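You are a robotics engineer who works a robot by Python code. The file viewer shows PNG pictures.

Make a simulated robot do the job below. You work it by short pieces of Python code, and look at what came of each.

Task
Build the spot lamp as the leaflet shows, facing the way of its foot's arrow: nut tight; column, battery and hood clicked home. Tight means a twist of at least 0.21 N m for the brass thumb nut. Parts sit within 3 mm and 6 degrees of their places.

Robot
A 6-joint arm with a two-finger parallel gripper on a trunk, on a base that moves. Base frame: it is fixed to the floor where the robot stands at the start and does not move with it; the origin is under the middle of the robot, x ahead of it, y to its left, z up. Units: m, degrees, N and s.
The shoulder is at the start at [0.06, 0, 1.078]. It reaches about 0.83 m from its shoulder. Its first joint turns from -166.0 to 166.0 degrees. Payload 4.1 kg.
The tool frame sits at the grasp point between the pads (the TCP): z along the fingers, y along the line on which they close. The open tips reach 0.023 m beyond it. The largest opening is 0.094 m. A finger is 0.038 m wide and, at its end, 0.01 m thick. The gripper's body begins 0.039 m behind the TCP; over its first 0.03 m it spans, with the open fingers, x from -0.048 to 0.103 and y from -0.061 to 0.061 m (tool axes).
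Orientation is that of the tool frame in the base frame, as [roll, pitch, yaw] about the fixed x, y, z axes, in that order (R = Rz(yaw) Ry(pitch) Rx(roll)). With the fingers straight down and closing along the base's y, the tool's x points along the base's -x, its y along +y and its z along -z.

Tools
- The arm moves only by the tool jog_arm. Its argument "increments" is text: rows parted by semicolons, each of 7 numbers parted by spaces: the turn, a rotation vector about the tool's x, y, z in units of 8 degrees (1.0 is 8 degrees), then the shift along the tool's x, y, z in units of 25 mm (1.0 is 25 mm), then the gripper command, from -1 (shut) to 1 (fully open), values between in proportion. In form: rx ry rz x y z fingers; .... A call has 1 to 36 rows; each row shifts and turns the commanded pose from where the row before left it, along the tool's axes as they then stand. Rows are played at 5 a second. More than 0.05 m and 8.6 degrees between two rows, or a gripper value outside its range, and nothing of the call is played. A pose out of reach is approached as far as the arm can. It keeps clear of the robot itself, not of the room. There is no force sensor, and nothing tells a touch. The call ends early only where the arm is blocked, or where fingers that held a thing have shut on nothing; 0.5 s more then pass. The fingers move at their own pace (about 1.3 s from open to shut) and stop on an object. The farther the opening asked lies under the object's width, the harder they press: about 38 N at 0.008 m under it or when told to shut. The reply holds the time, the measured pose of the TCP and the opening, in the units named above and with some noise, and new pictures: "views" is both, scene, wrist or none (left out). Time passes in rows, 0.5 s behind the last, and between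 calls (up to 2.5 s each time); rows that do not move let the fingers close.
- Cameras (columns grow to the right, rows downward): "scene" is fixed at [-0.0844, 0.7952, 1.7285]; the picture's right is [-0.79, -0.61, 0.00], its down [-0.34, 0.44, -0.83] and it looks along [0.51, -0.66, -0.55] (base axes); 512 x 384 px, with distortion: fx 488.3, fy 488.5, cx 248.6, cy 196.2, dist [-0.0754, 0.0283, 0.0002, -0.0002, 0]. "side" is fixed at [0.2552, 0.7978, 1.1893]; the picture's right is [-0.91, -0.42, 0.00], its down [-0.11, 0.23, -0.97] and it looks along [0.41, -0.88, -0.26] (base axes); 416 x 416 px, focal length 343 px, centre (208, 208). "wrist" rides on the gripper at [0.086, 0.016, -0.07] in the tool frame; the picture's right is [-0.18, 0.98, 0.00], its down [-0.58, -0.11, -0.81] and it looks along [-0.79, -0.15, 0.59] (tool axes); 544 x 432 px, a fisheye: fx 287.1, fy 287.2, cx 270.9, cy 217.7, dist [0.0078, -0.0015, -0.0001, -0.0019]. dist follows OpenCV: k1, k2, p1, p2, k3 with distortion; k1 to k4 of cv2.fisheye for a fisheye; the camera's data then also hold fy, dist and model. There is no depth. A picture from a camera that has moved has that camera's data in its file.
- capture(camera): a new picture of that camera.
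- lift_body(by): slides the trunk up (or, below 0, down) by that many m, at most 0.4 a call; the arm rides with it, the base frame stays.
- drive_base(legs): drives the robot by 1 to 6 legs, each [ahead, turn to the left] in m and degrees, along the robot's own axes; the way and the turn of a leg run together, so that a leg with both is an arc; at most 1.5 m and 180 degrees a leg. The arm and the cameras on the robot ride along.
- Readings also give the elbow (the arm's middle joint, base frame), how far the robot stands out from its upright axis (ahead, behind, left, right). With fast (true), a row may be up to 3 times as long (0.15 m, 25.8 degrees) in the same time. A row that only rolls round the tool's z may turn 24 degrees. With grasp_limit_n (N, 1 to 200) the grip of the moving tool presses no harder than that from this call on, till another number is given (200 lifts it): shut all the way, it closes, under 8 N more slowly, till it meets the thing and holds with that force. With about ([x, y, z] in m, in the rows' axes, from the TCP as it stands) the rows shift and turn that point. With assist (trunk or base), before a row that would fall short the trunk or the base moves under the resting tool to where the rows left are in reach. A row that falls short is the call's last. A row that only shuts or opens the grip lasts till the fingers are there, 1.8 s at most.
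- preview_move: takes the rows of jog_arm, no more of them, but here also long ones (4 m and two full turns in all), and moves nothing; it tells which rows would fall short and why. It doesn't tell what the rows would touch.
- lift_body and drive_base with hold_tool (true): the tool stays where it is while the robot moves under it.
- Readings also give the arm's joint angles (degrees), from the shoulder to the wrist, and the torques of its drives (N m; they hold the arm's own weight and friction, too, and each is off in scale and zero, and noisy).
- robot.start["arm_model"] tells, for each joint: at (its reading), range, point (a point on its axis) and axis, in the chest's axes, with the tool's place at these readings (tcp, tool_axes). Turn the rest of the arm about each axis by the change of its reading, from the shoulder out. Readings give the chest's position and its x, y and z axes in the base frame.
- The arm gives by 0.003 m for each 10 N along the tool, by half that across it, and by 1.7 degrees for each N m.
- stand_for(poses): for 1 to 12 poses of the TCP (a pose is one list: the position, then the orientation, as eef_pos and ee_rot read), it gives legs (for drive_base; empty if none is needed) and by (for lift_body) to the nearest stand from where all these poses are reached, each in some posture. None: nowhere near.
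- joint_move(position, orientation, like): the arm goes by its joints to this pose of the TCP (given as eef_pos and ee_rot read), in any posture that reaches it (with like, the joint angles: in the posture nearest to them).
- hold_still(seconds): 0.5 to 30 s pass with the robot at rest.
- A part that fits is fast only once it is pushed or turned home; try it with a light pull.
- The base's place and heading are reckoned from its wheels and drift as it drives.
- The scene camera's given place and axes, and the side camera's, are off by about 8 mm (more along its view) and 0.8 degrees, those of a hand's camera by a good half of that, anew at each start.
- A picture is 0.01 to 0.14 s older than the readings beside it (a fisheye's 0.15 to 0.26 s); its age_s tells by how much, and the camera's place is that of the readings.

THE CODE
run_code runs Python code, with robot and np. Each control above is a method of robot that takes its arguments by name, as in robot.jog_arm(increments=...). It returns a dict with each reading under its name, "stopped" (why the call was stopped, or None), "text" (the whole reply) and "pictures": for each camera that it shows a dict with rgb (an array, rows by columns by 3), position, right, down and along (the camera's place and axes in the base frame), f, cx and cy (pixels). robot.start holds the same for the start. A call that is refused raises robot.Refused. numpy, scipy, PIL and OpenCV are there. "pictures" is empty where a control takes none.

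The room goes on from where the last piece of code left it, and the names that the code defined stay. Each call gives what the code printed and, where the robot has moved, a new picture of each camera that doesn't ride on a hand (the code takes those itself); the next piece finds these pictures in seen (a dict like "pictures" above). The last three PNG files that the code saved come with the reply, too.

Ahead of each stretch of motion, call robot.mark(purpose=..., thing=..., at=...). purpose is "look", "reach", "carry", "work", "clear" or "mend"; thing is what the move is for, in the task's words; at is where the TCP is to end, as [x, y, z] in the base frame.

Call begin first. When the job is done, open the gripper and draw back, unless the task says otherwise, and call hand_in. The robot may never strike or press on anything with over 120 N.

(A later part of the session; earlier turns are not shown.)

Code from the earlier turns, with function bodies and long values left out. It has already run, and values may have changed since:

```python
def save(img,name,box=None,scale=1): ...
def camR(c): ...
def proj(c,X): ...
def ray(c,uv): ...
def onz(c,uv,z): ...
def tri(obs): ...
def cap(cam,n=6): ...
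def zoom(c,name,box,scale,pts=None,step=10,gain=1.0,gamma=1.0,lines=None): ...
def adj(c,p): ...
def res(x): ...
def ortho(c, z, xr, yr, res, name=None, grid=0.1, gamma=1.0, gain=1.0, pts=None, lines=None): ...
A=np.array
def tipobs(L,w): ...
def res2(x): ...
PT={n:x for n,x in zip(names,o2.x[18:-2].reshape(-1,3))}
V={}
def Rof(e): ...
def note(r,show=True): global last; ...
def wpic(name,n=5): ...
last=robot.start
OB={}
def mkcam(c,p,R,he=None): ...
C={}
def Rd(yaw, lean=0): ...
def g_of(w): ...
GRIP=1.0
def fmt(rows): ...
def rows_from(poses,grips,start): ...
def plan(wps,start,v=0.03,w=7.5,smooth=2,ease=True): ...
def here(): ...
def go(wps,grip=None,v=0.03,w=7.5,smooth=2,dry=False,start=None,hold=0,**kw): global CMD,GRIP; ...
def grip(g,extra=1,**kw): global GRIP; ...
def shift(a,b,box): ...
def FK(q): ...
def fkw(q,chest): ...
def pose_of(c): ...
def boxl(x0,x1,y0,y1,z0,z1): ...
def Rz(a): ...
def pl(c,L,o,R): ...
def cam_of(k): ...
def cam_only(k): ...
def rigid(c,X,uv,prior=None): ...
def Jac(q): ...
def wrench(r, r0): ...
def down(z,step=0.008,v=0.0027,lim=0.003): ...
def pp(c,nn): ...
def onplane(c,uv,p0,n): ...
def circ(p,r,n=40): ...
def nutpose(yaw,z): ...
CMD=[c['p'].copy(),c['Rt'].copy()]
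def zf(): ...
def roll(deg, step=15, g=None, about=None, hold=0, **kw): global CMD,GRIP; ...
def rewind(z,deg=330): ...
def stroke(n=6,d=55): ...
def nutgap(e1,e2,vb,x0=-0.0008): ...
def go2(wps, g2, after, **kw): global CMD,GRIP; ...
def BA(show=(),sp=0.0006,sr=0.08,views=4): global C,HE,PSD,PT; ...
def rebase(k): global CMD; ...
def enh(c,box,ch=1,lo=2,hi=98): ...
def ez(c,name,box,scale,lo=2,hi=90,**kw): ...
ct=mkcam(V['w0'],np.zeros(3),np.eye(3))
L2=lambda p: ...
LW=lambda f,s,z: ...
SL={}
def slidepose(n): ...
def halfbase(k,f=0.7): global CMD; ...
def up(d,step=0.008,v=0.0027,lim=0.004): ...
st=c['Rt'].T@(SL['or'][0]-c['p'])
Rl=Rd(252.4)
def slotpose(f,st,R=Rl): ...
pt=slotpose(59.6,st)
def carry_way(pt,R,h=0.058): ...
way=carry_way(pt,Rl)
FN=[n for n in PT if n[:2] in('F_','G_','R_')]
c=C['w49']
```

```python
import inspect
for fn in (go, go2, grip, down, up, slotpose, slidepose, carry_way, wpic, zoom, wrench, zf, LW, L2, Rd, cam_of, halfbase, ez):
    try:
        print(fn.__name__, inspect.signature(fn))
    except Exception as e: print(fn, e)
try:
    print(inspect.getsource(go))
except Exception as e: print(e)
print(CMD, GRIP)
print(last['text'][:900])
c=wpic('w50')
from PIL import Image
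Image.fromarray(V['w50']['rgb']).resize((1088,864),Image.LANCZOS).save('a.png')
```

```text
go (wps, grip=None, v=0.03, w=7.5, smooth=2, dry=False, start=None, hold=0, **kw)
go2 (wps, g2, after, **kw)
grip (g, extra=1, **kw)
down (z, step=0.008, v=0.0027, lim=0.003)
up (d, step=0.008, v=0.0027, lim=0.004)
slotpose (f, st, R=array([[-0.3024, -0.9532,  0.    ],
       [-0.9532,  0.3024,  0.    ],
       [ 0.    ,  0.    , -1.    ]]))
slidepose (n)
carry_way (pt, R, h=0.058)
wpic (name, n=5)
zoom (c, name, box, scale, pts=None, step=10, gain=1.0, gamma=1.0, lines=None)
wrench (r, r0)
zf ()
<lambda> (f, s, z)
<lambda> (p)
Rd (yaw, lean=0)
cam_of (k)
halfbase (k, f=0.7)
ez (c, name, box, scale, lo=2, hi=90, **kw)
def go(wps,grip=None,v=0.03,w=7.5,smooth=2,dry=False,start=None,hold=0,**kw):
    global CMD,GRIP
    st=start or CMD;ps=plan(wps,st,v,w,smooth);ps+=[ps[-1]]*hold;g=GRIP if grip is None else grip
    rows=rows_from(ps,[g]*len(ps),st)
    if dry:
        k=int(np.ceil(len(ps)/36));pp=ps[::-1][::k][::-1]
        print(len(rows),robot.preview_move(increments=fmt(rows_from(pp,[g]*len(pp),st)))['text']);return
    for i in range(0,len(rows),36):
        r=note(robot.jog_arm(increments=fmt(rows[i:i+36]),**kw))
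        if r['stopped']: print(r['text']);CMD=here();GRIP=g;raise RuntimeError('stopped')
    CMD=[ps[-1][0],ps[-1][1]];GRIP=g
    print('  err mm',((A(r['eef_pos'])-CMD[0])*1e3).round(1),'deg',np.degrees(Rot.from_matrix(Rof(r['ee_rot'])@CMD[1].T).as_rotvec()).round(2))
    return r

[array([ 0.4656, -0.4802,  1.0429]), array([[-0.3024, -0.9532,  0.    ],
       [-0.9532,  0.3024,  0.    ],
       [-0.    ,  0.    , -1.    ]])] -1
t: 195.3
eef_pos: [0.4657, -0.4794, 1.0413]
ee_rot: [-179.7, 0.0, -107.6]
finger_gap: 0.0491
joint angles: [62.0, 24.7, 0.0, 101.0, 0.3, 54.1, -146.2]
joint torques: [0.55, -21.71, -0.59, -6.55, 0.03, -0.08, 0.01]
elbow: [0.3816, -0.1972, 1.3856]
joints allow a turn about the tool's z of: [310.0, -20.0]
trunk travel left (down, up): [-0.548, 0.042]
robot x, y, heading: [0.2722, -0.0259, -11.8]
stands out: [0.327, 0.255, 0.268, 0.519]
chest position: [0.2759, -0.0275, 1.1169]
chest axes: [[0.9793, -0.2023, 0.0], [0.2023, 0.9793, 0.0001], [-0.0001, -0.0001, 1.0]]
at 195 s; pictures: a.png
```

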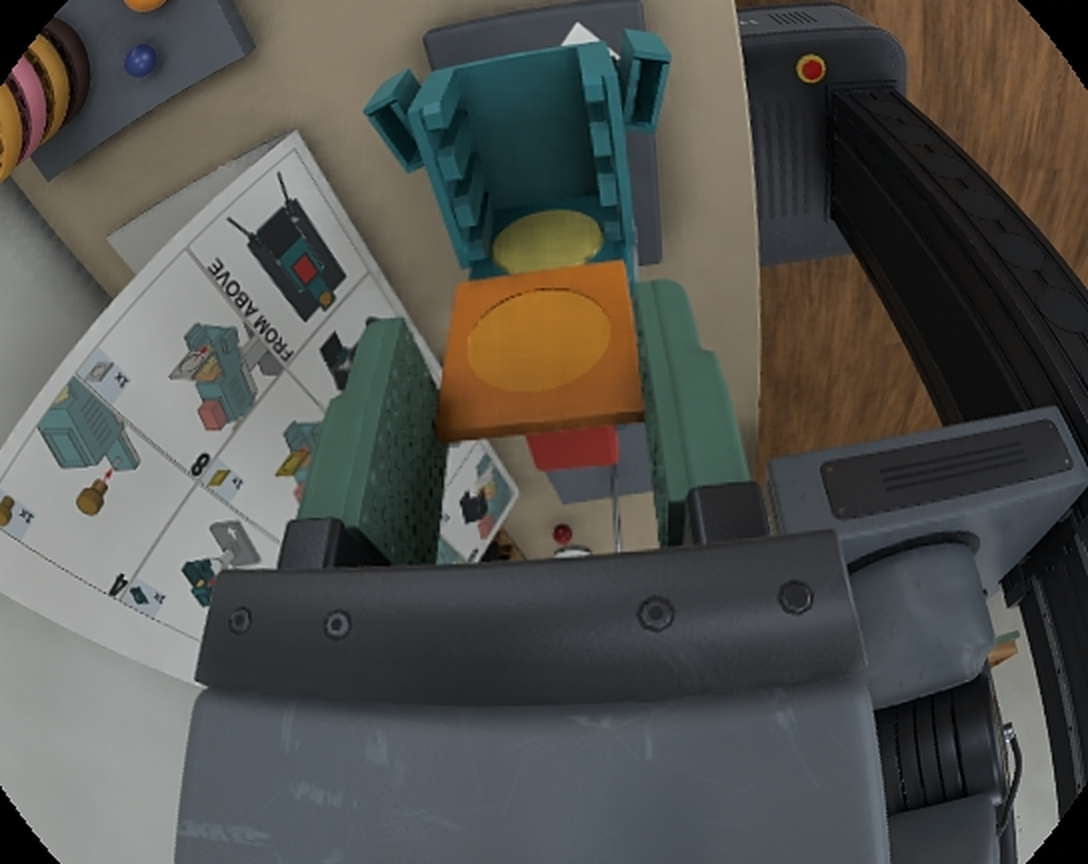

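```python
print(st)
pt=slotpose(60.6,st);print(pt,L2(pt),L2(C['w49']['p']+Rl@st))
pt=pt-A([0,0,0.0025])
robot.mark(purpose='carry',thing='orange slide',at=pt.tolist())
go([(A([pt[0],pt[1],1.023]),Rl)],v=0.008,hold=2)
c=wpic('w51')
Image.fromarray(V['w51']['rgb']).crop((170,0,390,250)).resize((880,1000),Image.LANCZOS).save('a.png')
```

```text
[-0.0086  0.      0.0089]
[ 0.4653 -0.4811  0.9849] [ 69.2  -0.4 984.9] [  59.1   -0.7 1033.1]
t 197.0 pos [0.4665, -0.4818, 1.0232] rot [-179.7, 0.0, -107.6] gap 0.0491 stop None 
  q [62.0, 26.8, 0.0, 101.4, 0.3, 51.6, -146.2] tau [0.63, -23.36, -0.65, -5.86, -0.02, -0.24, -0.01] chest [0.276, -0.0274, 1.1169]
  err mm [ 1.2 -0.7  0.2] deg [-0.09 -0.29 -0.  ]
at 197 s; pictures: scene, side, a.png
```

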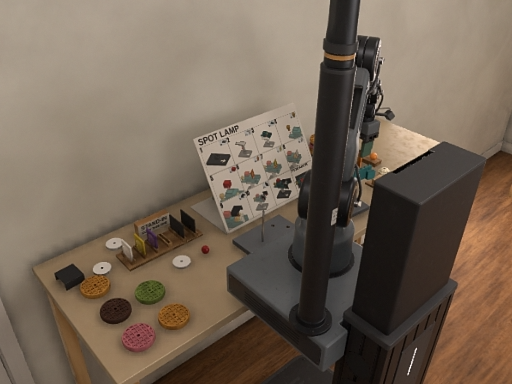

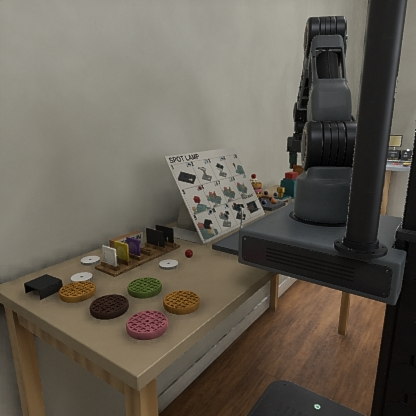

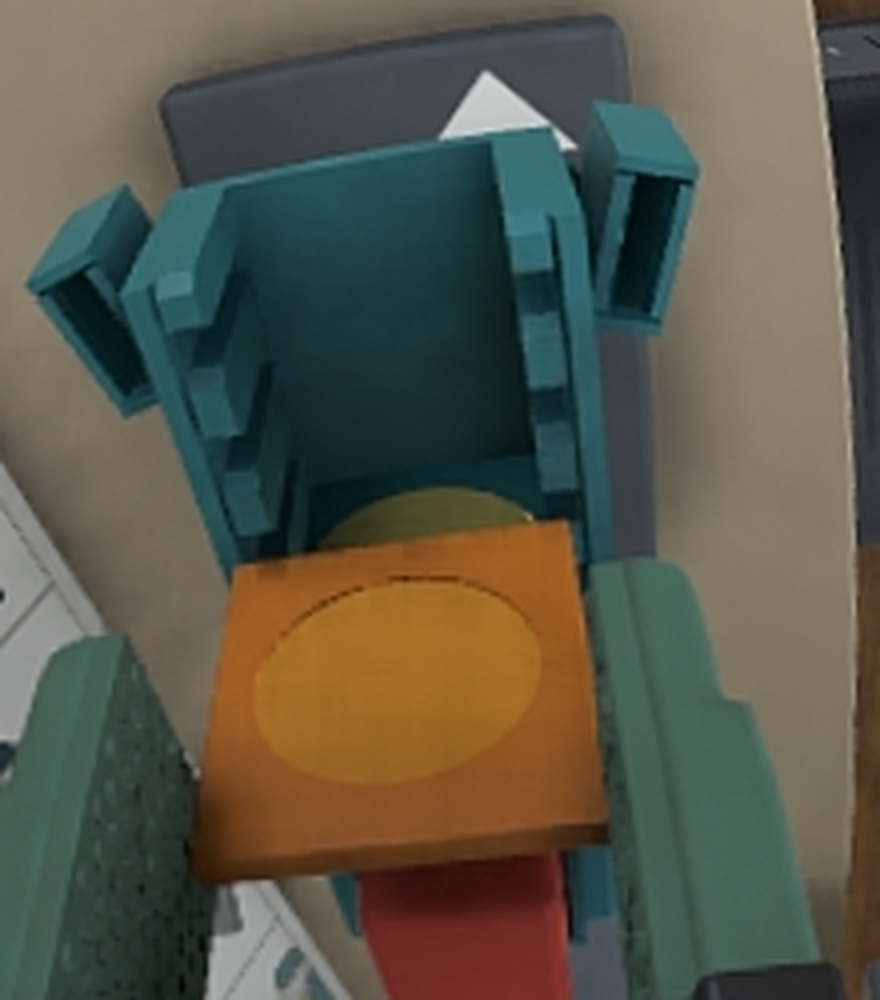

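```python
c=cam_of('w51');print(c.keys());print(L2(c['p']),L2(c['p']+c['Rt']@A([-0.0086,0,0.064])))
print({k:L2(v).round(1) for k,v in PT.items() if k[:2] in('F_','G_','R_','k_')})
print(OB.get('w49'))
```

```text
dict_keys(['position', 'right', 'down', 'along', 'f', 'cx', 'cy', 'fy', 'dist', 'model', 'age_s', 'rgb', 'sd', 'tcp', 'R', 'gap', 'q', 'chest', 'cmd', 'p', 'Rt'])
[  70.1   -0.3 1022.6] [ 61.5   0.  958.6]
{'k_br': array([-22. , -32.3, 913.1]), 'k_bl': array([-21.1,  31.8, 912.3]), 'k_fl': array([ 67.8,  31.4, 913.6]), 'k_fr': array([ 64. , -31.9, 915.3]), 'k_stud': array([-67.4,  -0. , 931.5]), 'R_rw': array([-23.4,  20. , 975.5]), 'R_rn': array([-23.6, -19.5, 975.8]), 'R_fn': array([ 24. , -19.7, 976. ]), 'F_no': array([108.2, -30.6, 953.9]), 'F_wo': array([109.1,  29.4, 953.6]), 'F_n3f': array([106.6, -20.8, 953.7]), 'F_n3r': array([101.8, -21. , 954. ]), 'F_n2f': array([ 91.8, -20.7, 953.5]), 'F_n2r': array([ 83.6, -21. , 953.8]), 'F_n1f': array([ 73.6, -20.8, 953.4]), 'F_n1r': array([ 65.4, -20.9, 953.7]), 'G_nro': array([ 82.9, -40.7, 941.5]), 'G_nfo': array([108.5, -47.9, 942. ]), 'G_nfi': array([111.4, -36.8, 942. ]), 'F_w2r': array([ 83.4,  20.1, 953.9]), 'F_w1r': array([ 65.5,  20. , 954. ]), 'F_w3r': array([101.2,  20.2, 954.1]), 'G_wro': array([ 83. ,  40.1, 941.5]), 'G_wfo': array([109.3,  46.6, 941.9]), 'G_wfi': array([111.6,  35.7, 941.6])}
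{'F_n2f': (294.8, 65), 'F_n2r': (296.8, 77.7), 'F_n1f': (299, 91), 'F_n1r': (300.3, 102.5), 'F_n3f': (291.3, 42), 'F_n3r': (292.7, 50.2), 'F_w3r': (221.8, 63.7), 'F_w2r': (229.8, 88.8), 'F_w1r': (237.3, 112.3), 'G_nfo': (335.8, 28.3), 'G_nfi': (316.3, 25.5), 'G_nro': (326.7, 66.7), 'G_wfo': (180.7, 55), 'G_wfi': (196.5, 47), 'G_wro': (203.8, 86.5), 'F_no': (308.3, 37.5), 'F_wo': (203.3, 55), 'arrow': (288.3, 10.2), 'b_bl': (69.5, 29.8), 'lf_br': (147.3, 64.5), 'cherry': (280.8, 266.2)}
at 197 s; pictures: none, as the robot has not moved
```

```python
def overlay(k,box=(170,0,390,250),sc=4,slide=True,name='a.png',dx=-0.0086):
    c=cam_of(k);nm=[n for n in PT if n[:2] in('F_','G_')]
    L=pl(c,boxl(dx-.0025,dx+.0025,-.0247,.0247,.009,.064),c['p'],c['Rt']) if slide else None
    zoom(c,name,box,sc,pts=proj(c,A([PT[n] for n in nm])),lines=L,gain=1.3,step=20)
    return c
c=overlay('w51',(190,20,360,230),5)
```

```text
at 197 s; pictures: a.png
```

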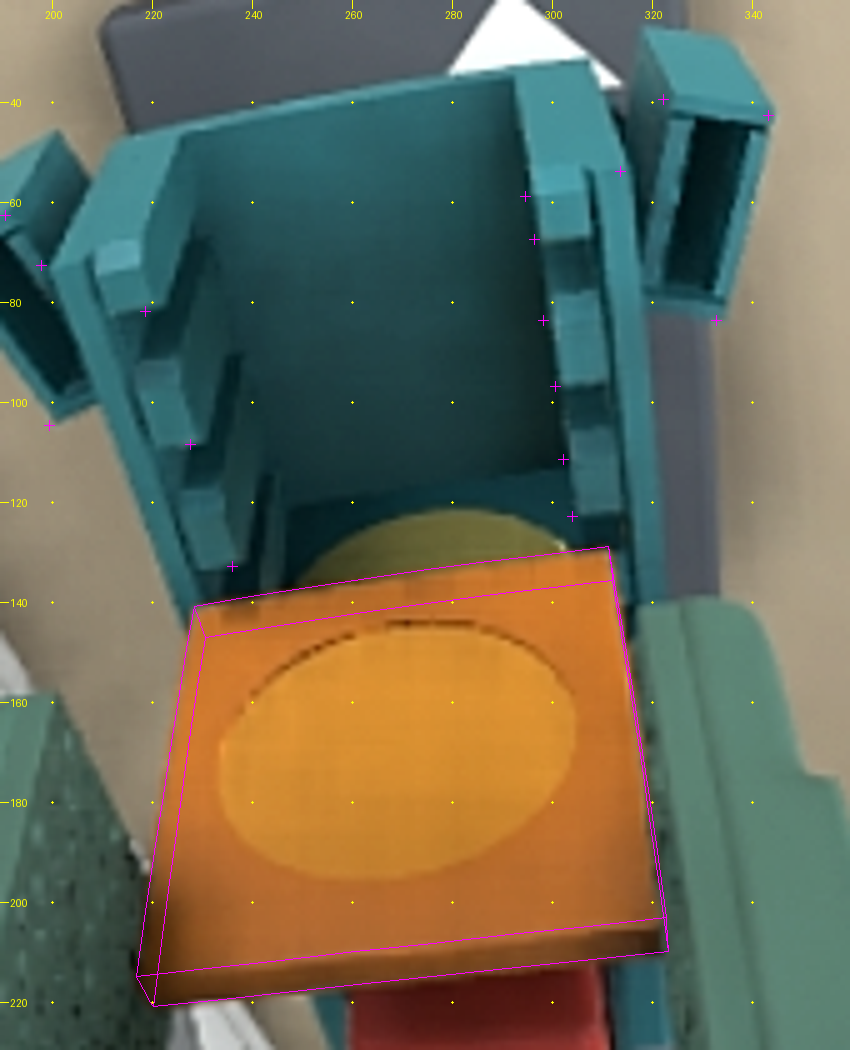

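```python
r0=last
dl=lambda df,ds: LW(df,ds,0)-LW(0,0,0)
p=CMD[0]+dl(-0.6,-0.8)
go([(A([p[0],p[1],1.019]),Rl),(A([p[0],p[1],1.008]),Rl)],v=0.003,smooth=0);print(wrench(last,r0),L2(A(last['eef_pos'])))
if last['eef_pos'][2]-CMD[0][2]<0.002:
    down(0.9825,step=0.0135,v=0.0045,lim=0.002)
c=wpic('w52');c=overlay('w52',(170,30,370,260),4);print(L2(c['p']))
```

```text
t 198.4 pos [0.4664, -0.4805, 1.0084] rot [-179.9, -0.1, -107.7] gap 0.0491 stop None 
  q [61.8, 28.1, 0.0, 102.2, 0.1, 49.6, -145.8] tau [-1.41, -21.98, -0.55, -6.24, 0.31, -0.24, 0.04] chest [0.2757, -0.0274, 1.117]
  err mm [ 1.7 -0.2  0.4] deg [-0.13 -0.06 -0.1 ]
[ 5.86 -3.76 -2.22  0.78  0.66 -0.05] [  68.3    0.5 1008.4]
t 199.4 pos [0.4661, -0.4806, 0.9944] rot [-179.6, 0.0, -107.6] gap 0.0491 stop None 
  q [62.0, 29.6, 0.0, 102.6, 0.3, 47.6, -146.2] tau [-0.41, -24.02, -0.56, -5.77, 0.02, -0.27, 0.04] chest [0.2759, -0.0274, 1.1169]
  err mm [ 1.4 -0.3 -0.1] deg [-0.12 -0.38 -0.  ]
  F [ 1.67  2.72  1.12 -0.51  0.28 -0.05]
t 200.5 pos [0.4652, -0.4826, 0.9824] rot [-179.6, 0.1, -107.6] gap 0.0491 stop None 
  q [62.1, 30.9, 0.0, 102.8, 0.5, 46.3, -146.5] tau [0.16, -24.18, -0.65, -5.65, -0.25, -0.39, 0.04] chest [0.276, -0.0273, 1.1169]
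  err mm [ 0.5 -2.3 -0.1] deg [-0.03 -0.41 -0.  ]
  F [ 0.18  3.43  1.16 -0.85  0.34 -0.05]
[ 70.1  -1.3 982.8]
at 200 s; pictures: scene, side, a.png
```

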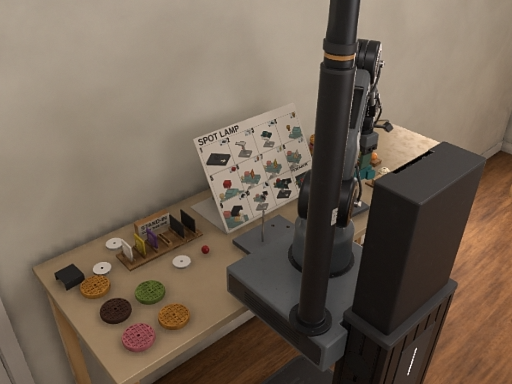

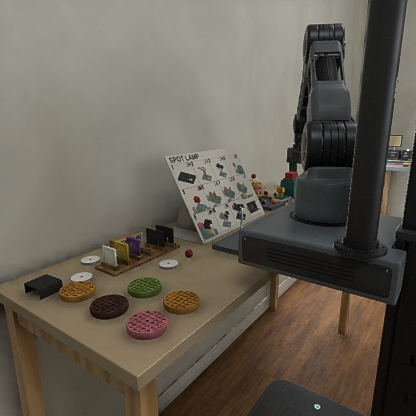

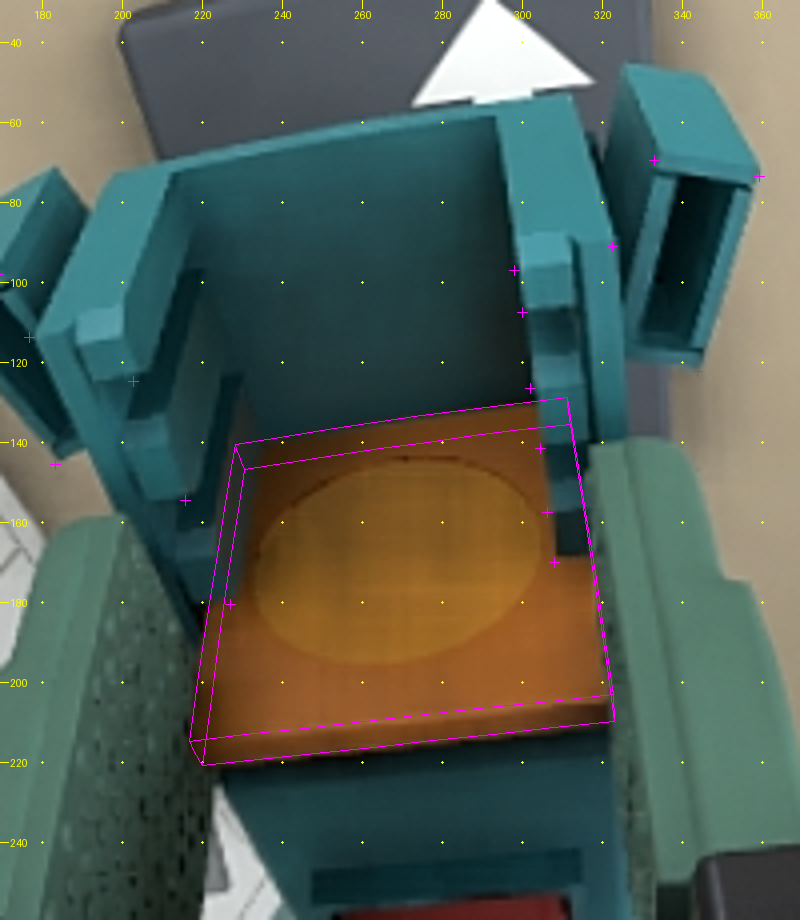

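```python
r1=last
go([(CMD[0]-A([0,0,0.003]),None)],v=0.002,smooth=0);print(wrench(last,r1),zf())
c=wpic('w53');c=overlay('w53',(170,30,370,260),4);print(L2(c['p']))
```

```text
t 201.3 pos [0.4652, -0.4807, 0.983] rot [-179.7, 0.0, -107.6] gap 0.0491 stop None 
  q [62.1, 30.9, 0.0, 103.0, 0.3, 45.9, -146.3] tau [-0.88, -20.51, -0.63, -4.25, 0.18, -0.18, 0.03] chest [0.2758, -0.0273, 1.117]
  err mm [ 0.5 -0.4  3.5] deg [-0.09 -0.29 -0.  ]
[ 3.14 -2.8  -7.21  0.86  0.02  0.01] [ 0.4638 -0.4808  0.9819]
[ 69.4  -1.9 982.3]
at 201 s; pictures: scene, side, a.png
```

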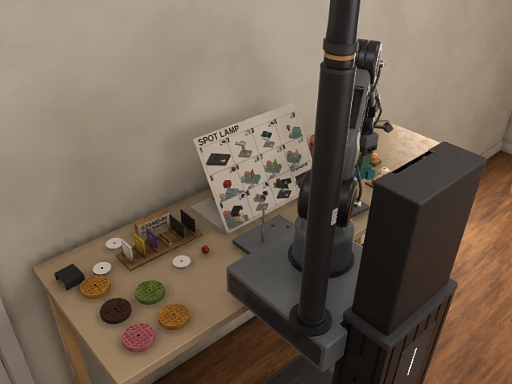

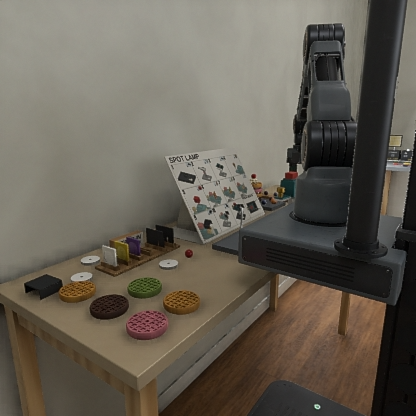

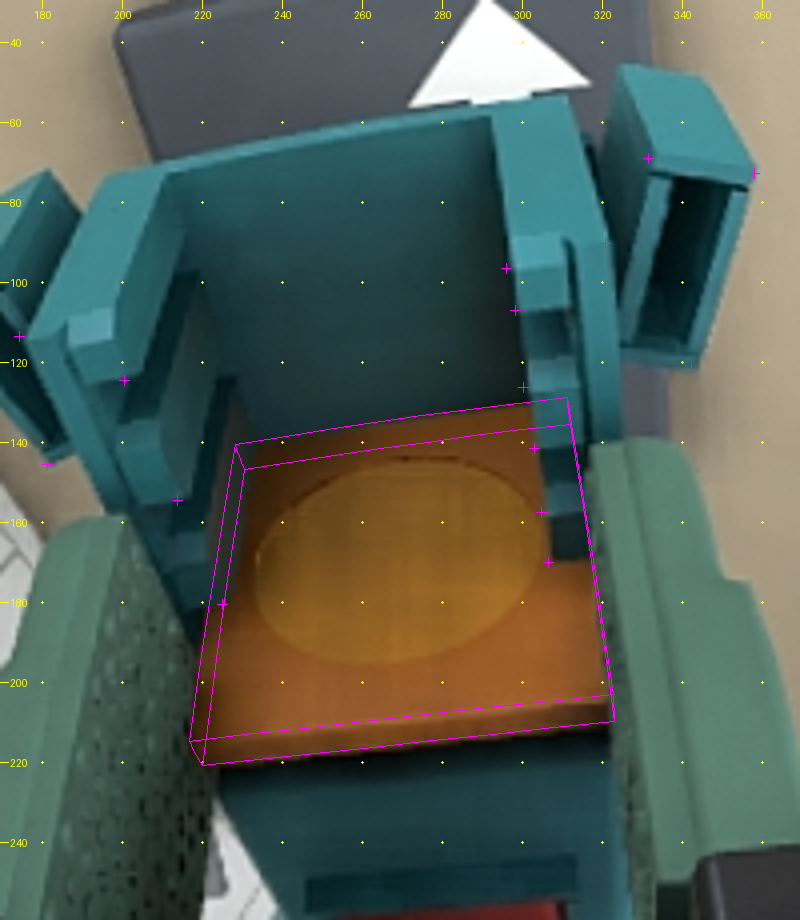

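```python
p=CMD[0].copy()
robot.mark(purpose='clear',thing='orange slide',at=[p[0],p[1],1.05])
CMD[0]=CMD[0]+0
go([(p+A([0,0,0.002]),None)],grip=g_of(0.068),smooth=0,hold=3)
print(last['finger_gap'])
assert last['finger_gap']>0.06
po,Ry=slidepose('yel');print(po)
go([(A([p[0],p[1],1.02]),None)],v=0.015)
c=wpic('w54');Image.fromarray(V['w54']['rgb']).crop((150,0,410,260)).resize((780,780),Image.LANCZOS).save('b.png')
robot.mark(purpose='reach',thing='yellow slide',at=po.tolist())
go([(A([p[0]+0.005,p[1]+0.005,1.055]),None),((0.60,-0.22,1.05),None),((0.68,-0.03,1.02),Ry),(po+A([0,0,0.09]),Ry),(po+A([0,0,0.045]),Ry,0.02)],v=0.035,hold=2)
c=wpic('w55');c=cam_of('w55')
def slide_lines(c,n):
    m,y,l=SL[n];return pl(c,boxl(-.0247,.0247,-.0025,.0025,-.04,0),m,Rz(y))
zoom(c,'a.png',(120,0,430,290),3.4,lines=slide_lines(c,'yel')+slide_lines(c,'white'),step=20)
print((c['p']-po)*1e3)
```

```text
t 202.2 pos [0.4658, -0.4812, 0.9827] rot [-179.7, -0.1, -107.6] gap 0.0678 stop None 
  q [61.9, 30.8, 0.0, 103.2, 0.2, 45.7, -146.1] tau [0.37, -23.14, -0.6, -5.8, -0.03, -0.15, 0.01] chest [0.276, -0.0274, 1.1169]
  err mm [ 1.1 -0.9  1.2] deg [-0.19 -0.26  0.  ]
0.0678
[0.82   0.1011 0.8725]
t 203.6 pos [0.4663, -0.481, 1.0217] rot [-179.7, -0.1, -107.6] gap 0.0678 stop None 
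  q [61.8, 26.8, 0.0, 101.6, 0.2, 51.3, -146.0] tau [0.47, -21.79, -0.61, -6.28, -0.06, -0.05, -0.01] chest [0.276, -0.0273, 1.1169]
  err mm [ 1.6 -0.7  1.7] deg [-0.19 -0.26  0.  ]
t 209.2 pos [0.8195, 0.1035, 0.917] rot [179.9, 0.0, -102.1] gap 0.0678 stop None 
  q [-28.0, 45.0, 0.0, 91.3, 0.0, 43.7, -61.5] tau [0.25, -27.75, -0.55, -5.39, -0.05, -0.14, 0.02] chest [0.2761, -0.0272, 1.1169]
  err mm [-0.5  2.4 -0.5] deg [0.02 0.1  0.11]
[-0.7488  1.5329 44.4429]
at 209 s; pictures: scene, side, b.png, a.png
```

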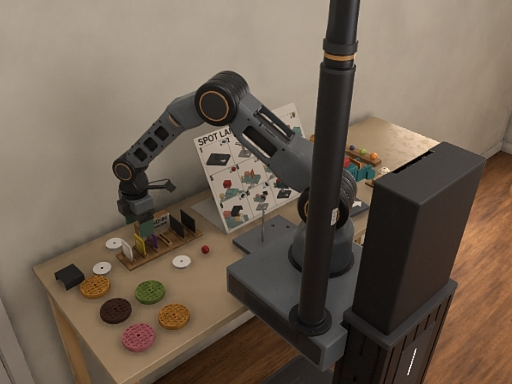

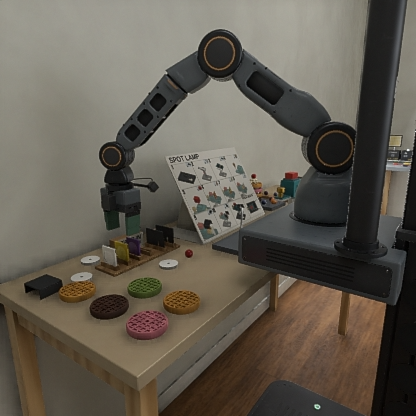

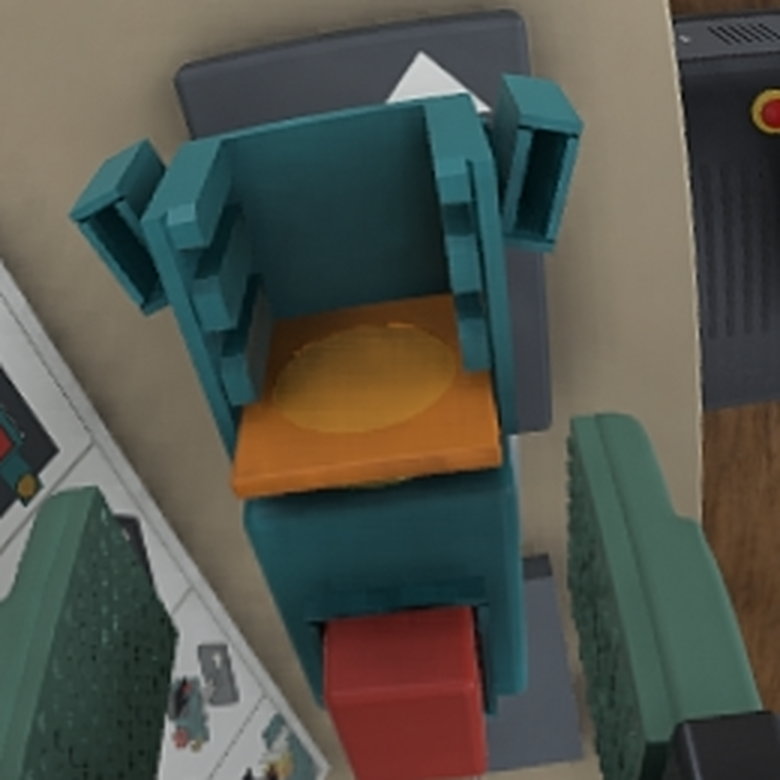

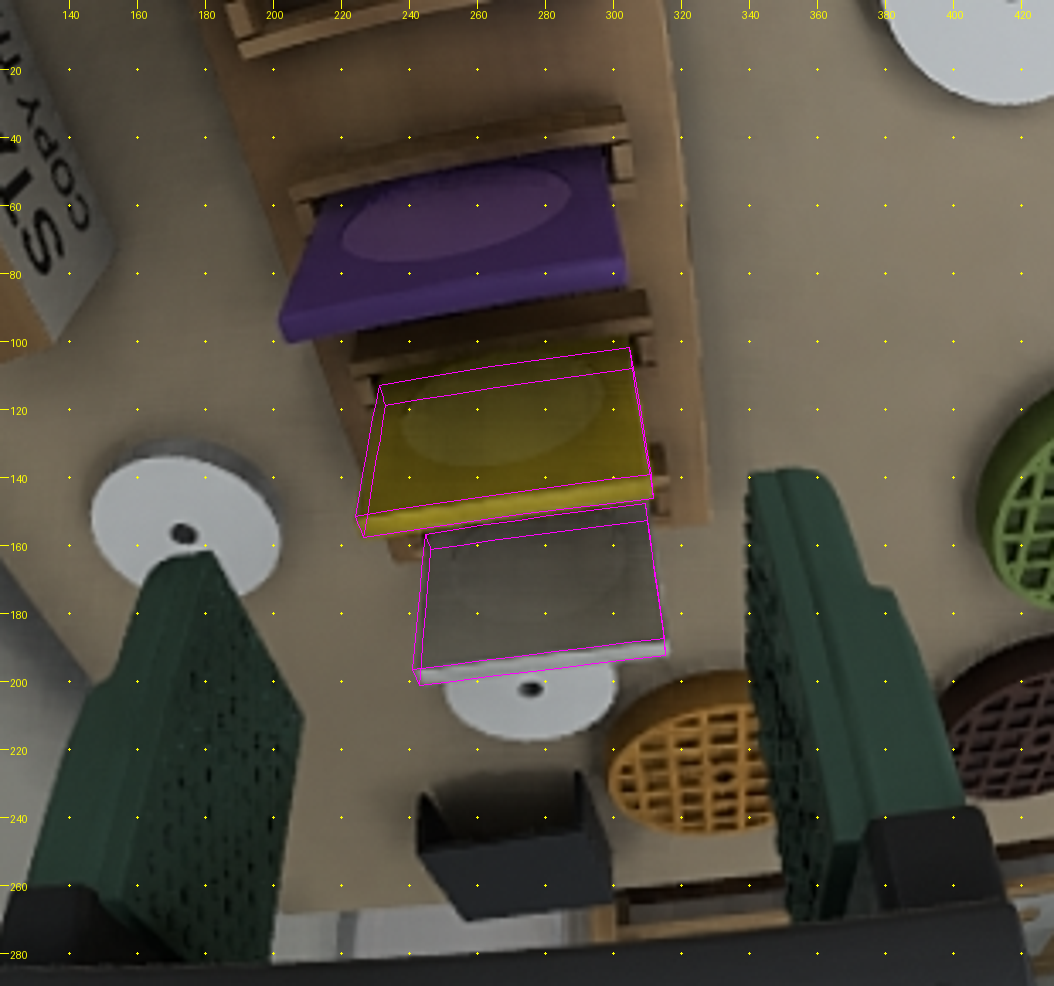

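```python
go([(po+A([0.0003,-0.0008,0.0003]),Ry)],v=0.012)
grip(-1,1,grasp_limit_n=25)
c=wpic('w56');c=cam_of('w56');print((c['p']-po)*1e3)
st=c['Rt'].T@(SL['yel'][0]-c['p']);print(st)
zoom(c,'a.png',(170,60,380,260),4.5,lines=pl(c,boxl(st[0]-.0025,st[0]+.0025,-.0247,.0247,st[2],st[2]+.055),c['p'],c['Rt']),step=20,gain=1.4)
```

```text
t 210.9 pos [0.8196, 0.1024, 0.8728] rot [180.0, 0.0, -102.1] gap 0.0678 stop None 
  q [-28.0, 50.6, 0.0, 90.3, 0.0, 39.1, -61.6] tau [0.3, -26.93, -0.62, -5.29, -0.05, -0.11, 0.03] chest [0.276, -0.0272, 1.1169]
  err mm [-0.7  2.1  0. ] deg [0.   0.   0.11]
t 212.4 pos [0.8212, 0.1022, 0.8714] rot [180.0, 0.0, -102.1] gap 0.0491 stop None 
  q [-27.9, 50.7, 0.0, 90.1, 0.0, 39.2, -61.7] tau [0.44, -27.46, -0.64, -5.05, -0.05, -0.16, 0.01] chest [0.276, -0.0273, 1.1169]
[-0.1991  0.6222 -1.0475]
[-0.0084 -0.0003  0.008 ]
at 212 s; pictures: scene, side, a.png
```

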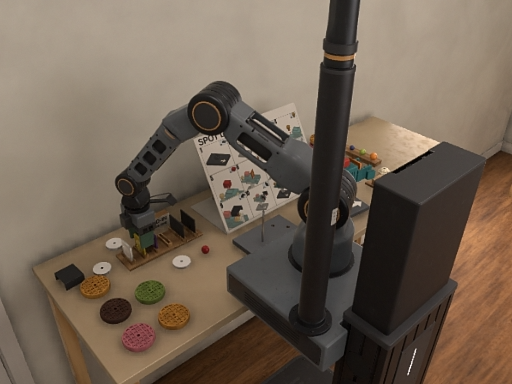

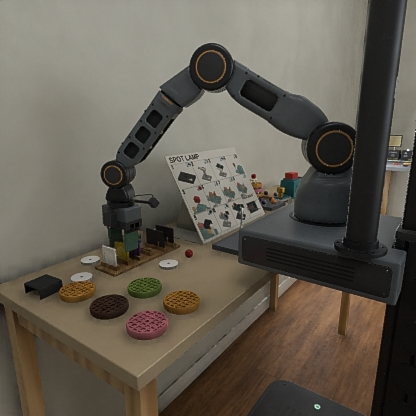

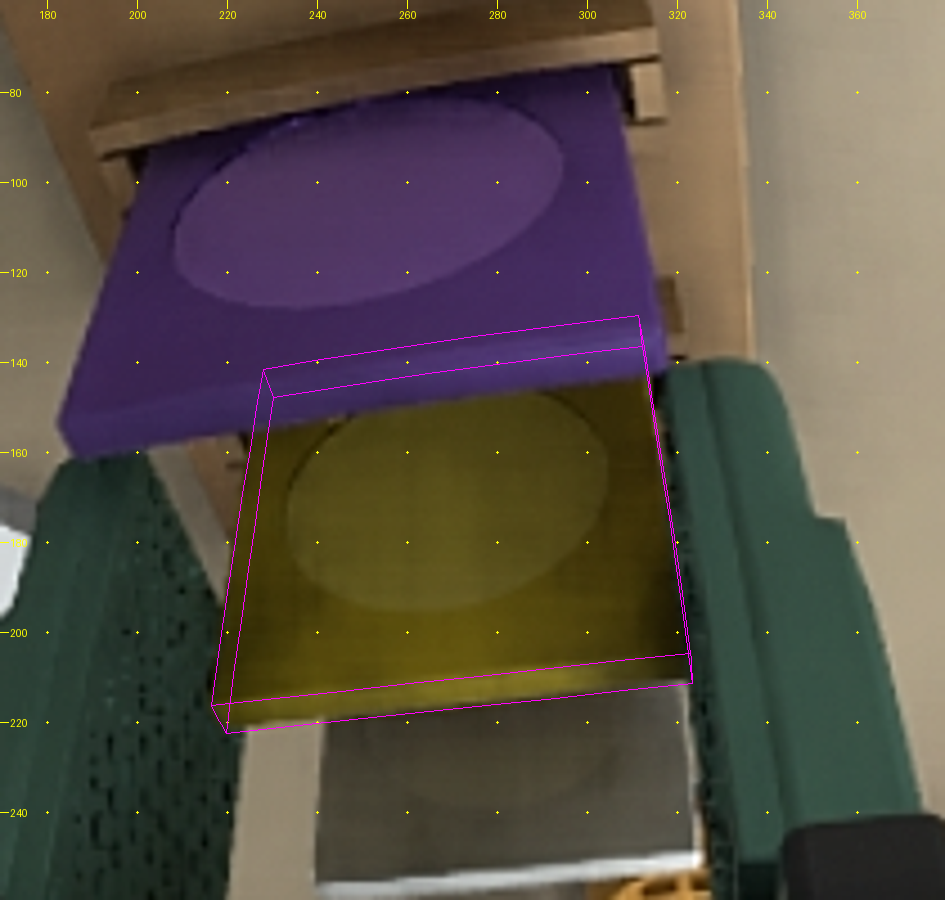

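```python
st=A([-0.0084,0,0.0083])
def slotpose(f,st,R=Rl): return LW(f,-0.4,973.5)-R@st
pt=slotpose(78.6,st)+dl(-0.4,-0.7)
robot.mark(purpose='carry',thing='yellow slide',at=pt.tolist())
go(carry_way(pt,Rl,h=0.07)+[(pt+A([0,0,0.041]),Rl,0.009)],v=0.035,hold=2)
c=wpic('w57');c=overlay('w57',(170,30,370,260),4.5,dx=st[0]);print(L2(c['p']),L2(c['p']+c['Rt']@(st+A([0,0,.055]))))
```

```text
t 220.1 pos [0.4608, -0.4975, 1.0254] rot [-179.8, -0.3, -107.2] gap 0.0491 stop None 
  q [63.0, 28.7, 0.0, 97.9, -0.1, 53.2, -147.3] tau [0.38, -22.92, -0.62, -5.9, -0.05, -0.23, 0.02] chest [0.276, -0.0274, 1.1169]
t 221.0 pos [0.4604, -0.4977, 1.0234] rot [-179.8, -0.3, -107.2] gap 0.0491 stop None 
  q [63.1, 28.9, 0.0, 98.0, -0.1, 52.9, -147.4] tau [0.4, -23.35, -0.52, -5.94, -0.06, -0.23, 0.0] chest [0.276, -0.0274, 1.1169]
  err mm [ 1.  -0.2  0.6] deg [-0.35 -0.1   0.4 ]
[  86.9   -0.9 1023.4] [ 78.7  -0.8 960. ]
at 221 s; pictures: scene, side, a.png
```

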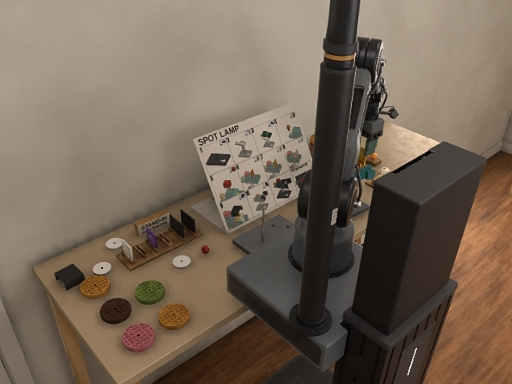

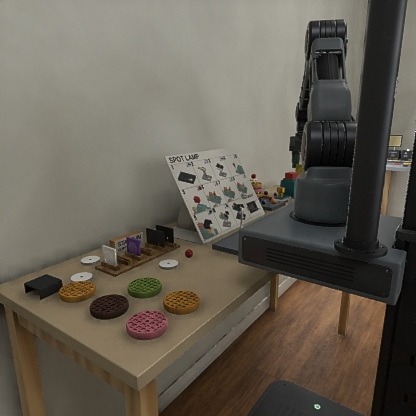

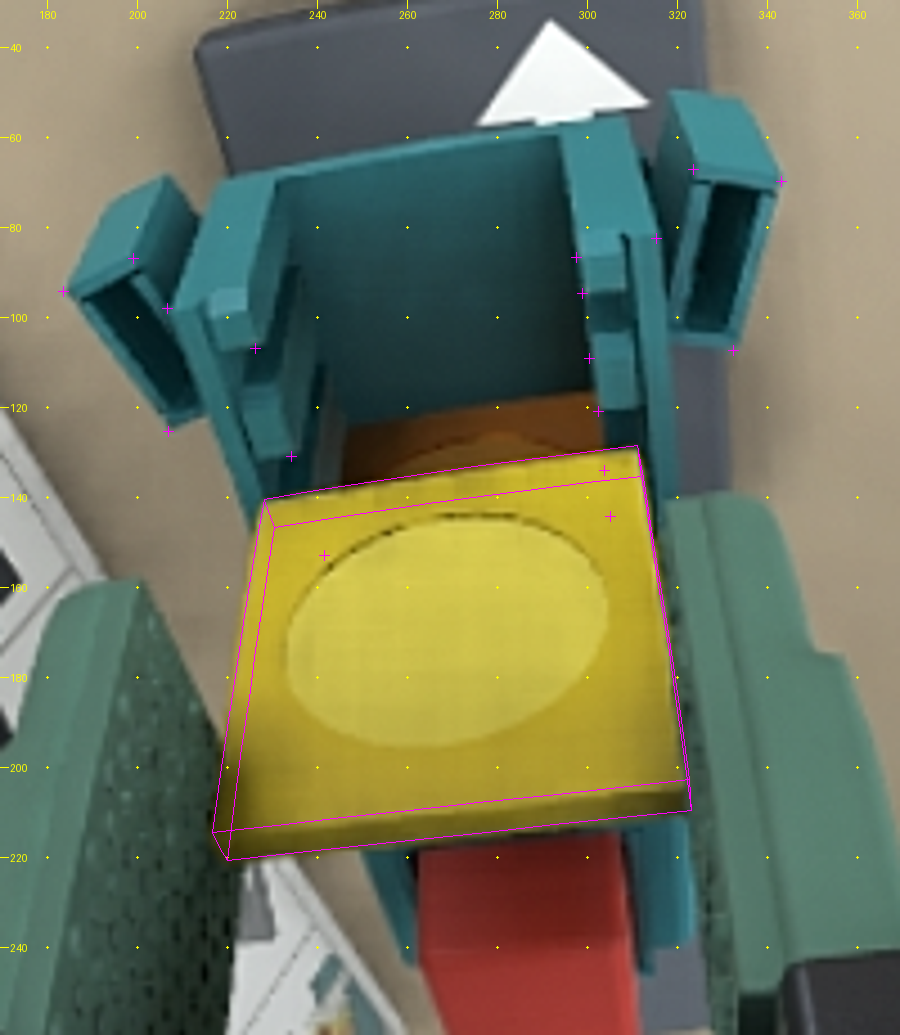

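```python
r0=last;p=CMD[0].copy()
go([(A([p[0],p[1],1.008]),Rl)],v=0.003,smooth=0);print(wrench(last,r0),L2(A(last['eef_pos'])))
if last['eef_pos'][2]-CMD[0][2]<0.0022:
    go([(A([p[0],p[1],0.985]),Rl,0.0046),(A([p[0],p[1],0.9803]),Rl,0.0024)],smooth=0);print(wrench(last,r0))
c=wpic('w58');c=overlay('w58',(170,30,370,260),4,dx=st[0]);print(L2(c['p']))
```

```text
t 222.3 pos [0.4603, -0.4964, 1.0081] rot [-179.9, -0.2, -107.2] gap 0.0491 stop None 
  q [63.0, 30.4, 0.0, 98.6, -0.1, 50.8, -147.3] tau [0.37, -24.18, -0.68, -6.04, 0.05, -0.31, 0.02] chest [0.276, -0.0274, 1.1169]
  err mm [0.9 1.1 0.1] deg [-0.22 -0.04  0.4 ]
[-0.41  1.88  1.31 -0.38 -0.21 -0.02] [  85.3   -0.5 1008.1]
t 223.9 pos [0.4605, -0.4964, 0.9811] rot [-180.0, -0.2, -107.3] gap 0.0491 stop None 
  q [63.1, 33.2, 0.0, 99.2, -0.1, 47.4, -147.3] tau [0.13, -22.04, -0.51, -5.59, -0.16, -0.17, 0.05] chest [0.276, -0.0273, 1.117]
  err mm [1.1 1.1 0.8] deg [-0.19  0.06  0.3 ]
[ 1.16 -1.67 -2.47  0.3   0.4  -0.05]
[ 86.8  -1.  981.5]
at 224 s; pictures: scene, side, a.png
```

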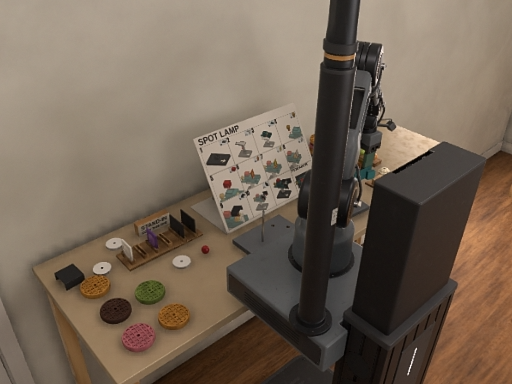

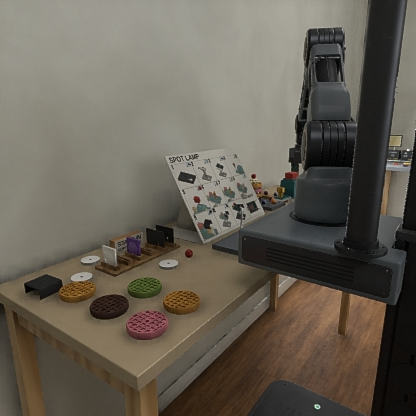

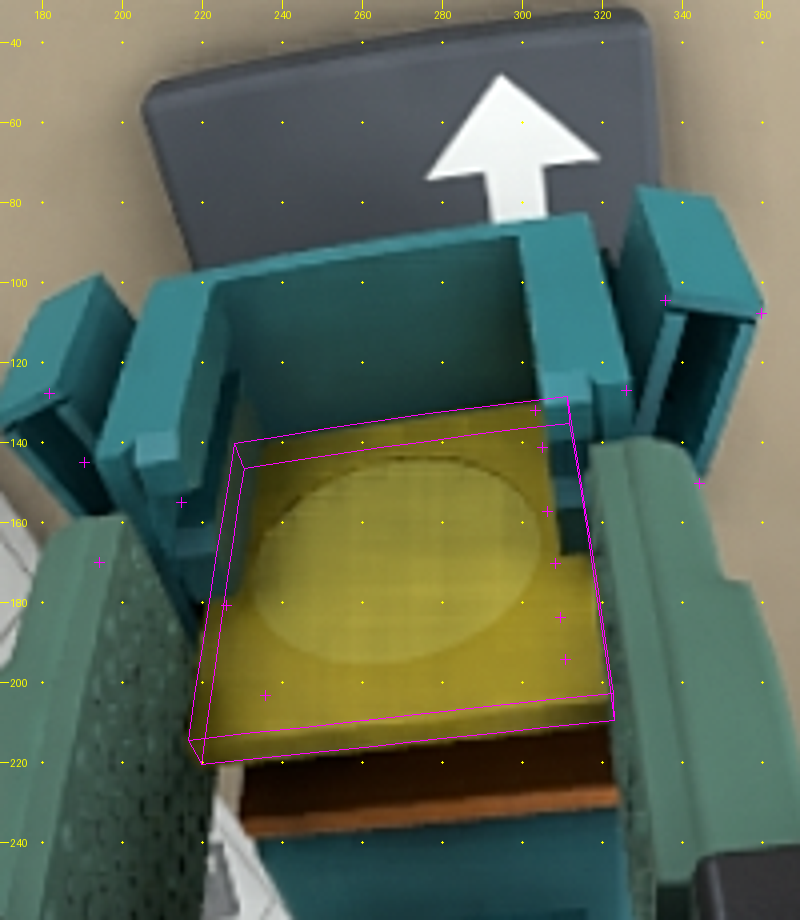

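```python
p=CMD[0].copy()
robot.mark(purpose='clear',thing='yellow slide',at=[p[0],p[1],1.02])
grip(g_of(0.068),1)
assert last['finger_gap']>0.06
po,Ry=slidepose('white');print(po)
robot.mark(purpose='reach',thing='white slide',at=po.tolist())
go([(A([p[0],p[1],1.01]),None,0.012),(A([p[0]+0.005,p[1]+0.005,1.055]),None),((0.60,-0.22,1.05),None),((0.68,-0.03,1.02),Ry),(po+A([0,0,0.09]),Ry),(po+A([0,0,0.045]),Ry,0.02)],v=0.035,hold=2)
c=wpic('w59');c=cam_of('w59')
zoom(c,'a.png',(120,0,430,290),3.4,lines=slide_lines(c,'white'),step=20)
print((c['p']-po)*1e3)
```

```text
t 224.9 pos [0.4595, -0.4969, 0.9803] rot [179.9, -0.2, -107.3] gap 0.0679 stop None 
  q [63.1, 33.3, 0.0, 99.3, -0.1, 47.3, -147.3] tau [0.18, -24.88, -0.6, -5.8, -0.05, -0.15, 0.02] chest [0.276, -0.0274, 1.1169]
[0.8292 0.1403 0.8725]
t 231.5 pos [0.8295, 0.1425, 0.9145] rot [-179.9, 0.0, -101.7] gap 0.0679 stop None 
  q [-31.8, 48.1, 0.0, 85.5, -0.1, 46.4, -58.1] tau [0.22, -27.26, -0.61, -5.74, -0.06, -0.19, 0.03] chest [0.276, -0.0272, 1.1169]
  err mm [ 0.3  2.2 -3. ] deg [-0.02 -0.1  -0.07]
[-0.6667  1.2548 43.3784]
at 232 s; pictures: scene, side, a.png
```

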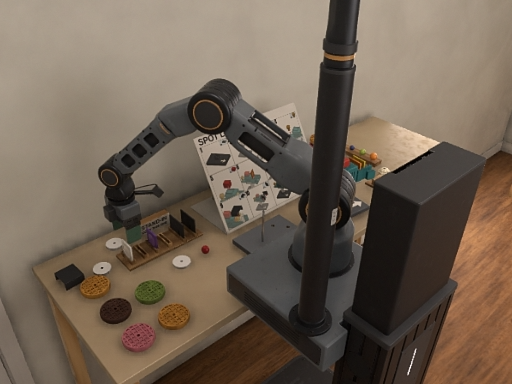

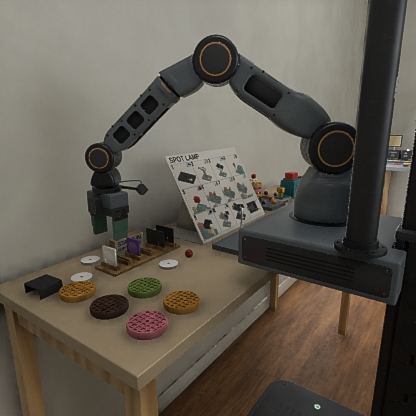

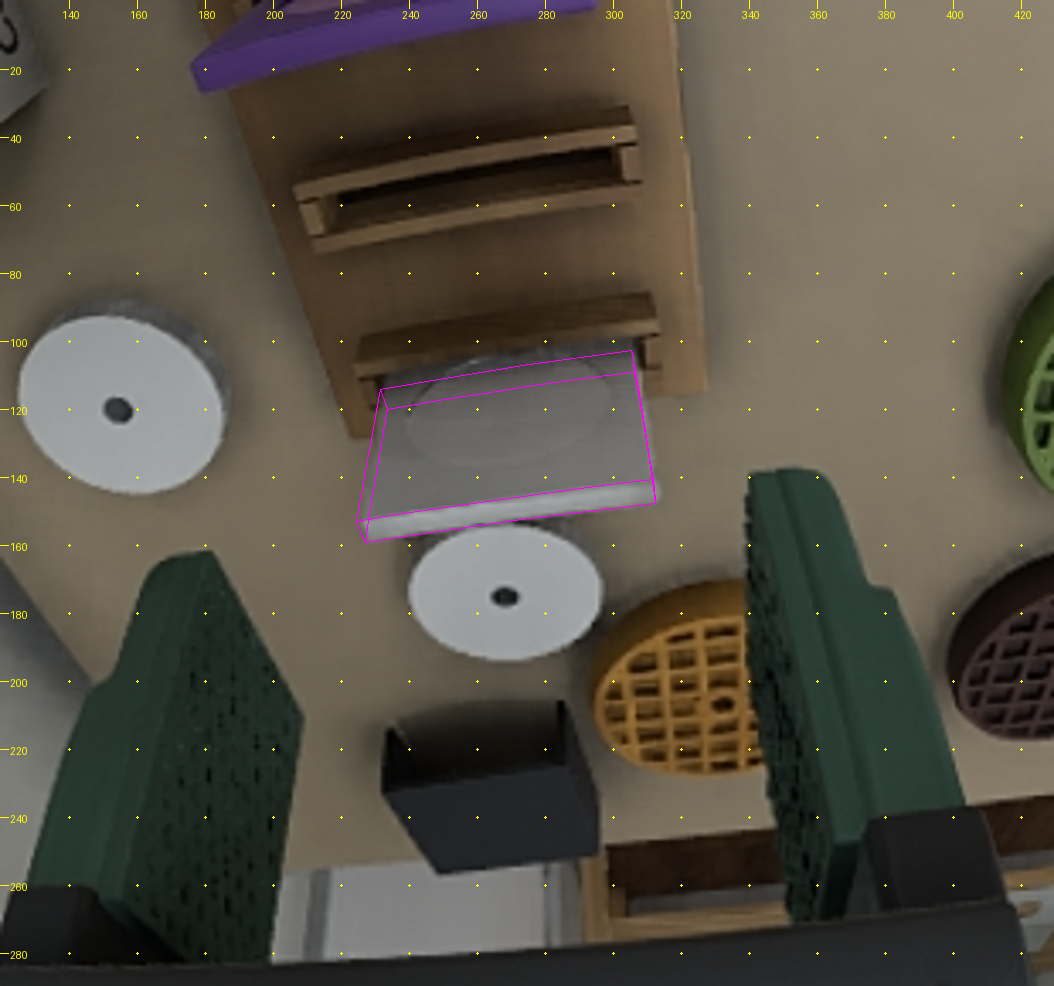

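```python
go([(po+A([0.0,-0.0008,0.001]),Ry)],v=0.012)
c=wpic('w60')
grip(-1,1,grasp_limit_n=25)
c=wpic('w61',12);c=cam_of('w61');print((c['p']-po)*1e3)
st=c['Rt'].T@(SL['white'][0]-c['p']);print(st)
zoom(c,'a.png',(170,90,380,290),4.5,lines=pl(c,boxl(st[0]-.0025,st[0]+.0025,-.0247,.0247,st[2],st[2]+.055),c['p'],c['Rt']),step=20,gain=1.4)
ez(V['w59'],'b.png',(222,195,308,267),11,lo=1,hi=55)
ez(V['w55'],'c.png',(230,215,310,282),11,lo=1,hi=55)
```

```text
t 233.1 pos [0.8293, 0.1409, 0.873] rot [-179.9, 0.0, -101.7] gap 0.0679 stop None 
  q [-31.7, 53.3, 0.0, 84.5, -0.1, 42.2, -58.2] tau [0.04, -29.43, -0.56, -5.13, -0.07, -0.18, 0.04] chest [0.276, -0.0272, 1.1169]
  err mm [ 0.1  1.4 -0.5] deg [-0.02 -0.1  -0.07]
t 234.7 pos [0.8294, 0.1413, 0.8729] rot [-179.9, 0.0, -101.7] gap 0.0489 stop None 
  q [-31.8, 53.4, 0.0, 84.4, -0.1, 42.3, -58.1] tau [0.18, -28.5, -0.67, -5.29, -0.02, -0.11, 0.02] chest [0.276, -0.0273, 1.1169]
[-0.9025  0.2766  0.2747]
[-0.0089 -0.0009  0.0093]
at 235 s; pictures: scene, side, a.png, b.png, c.png
```

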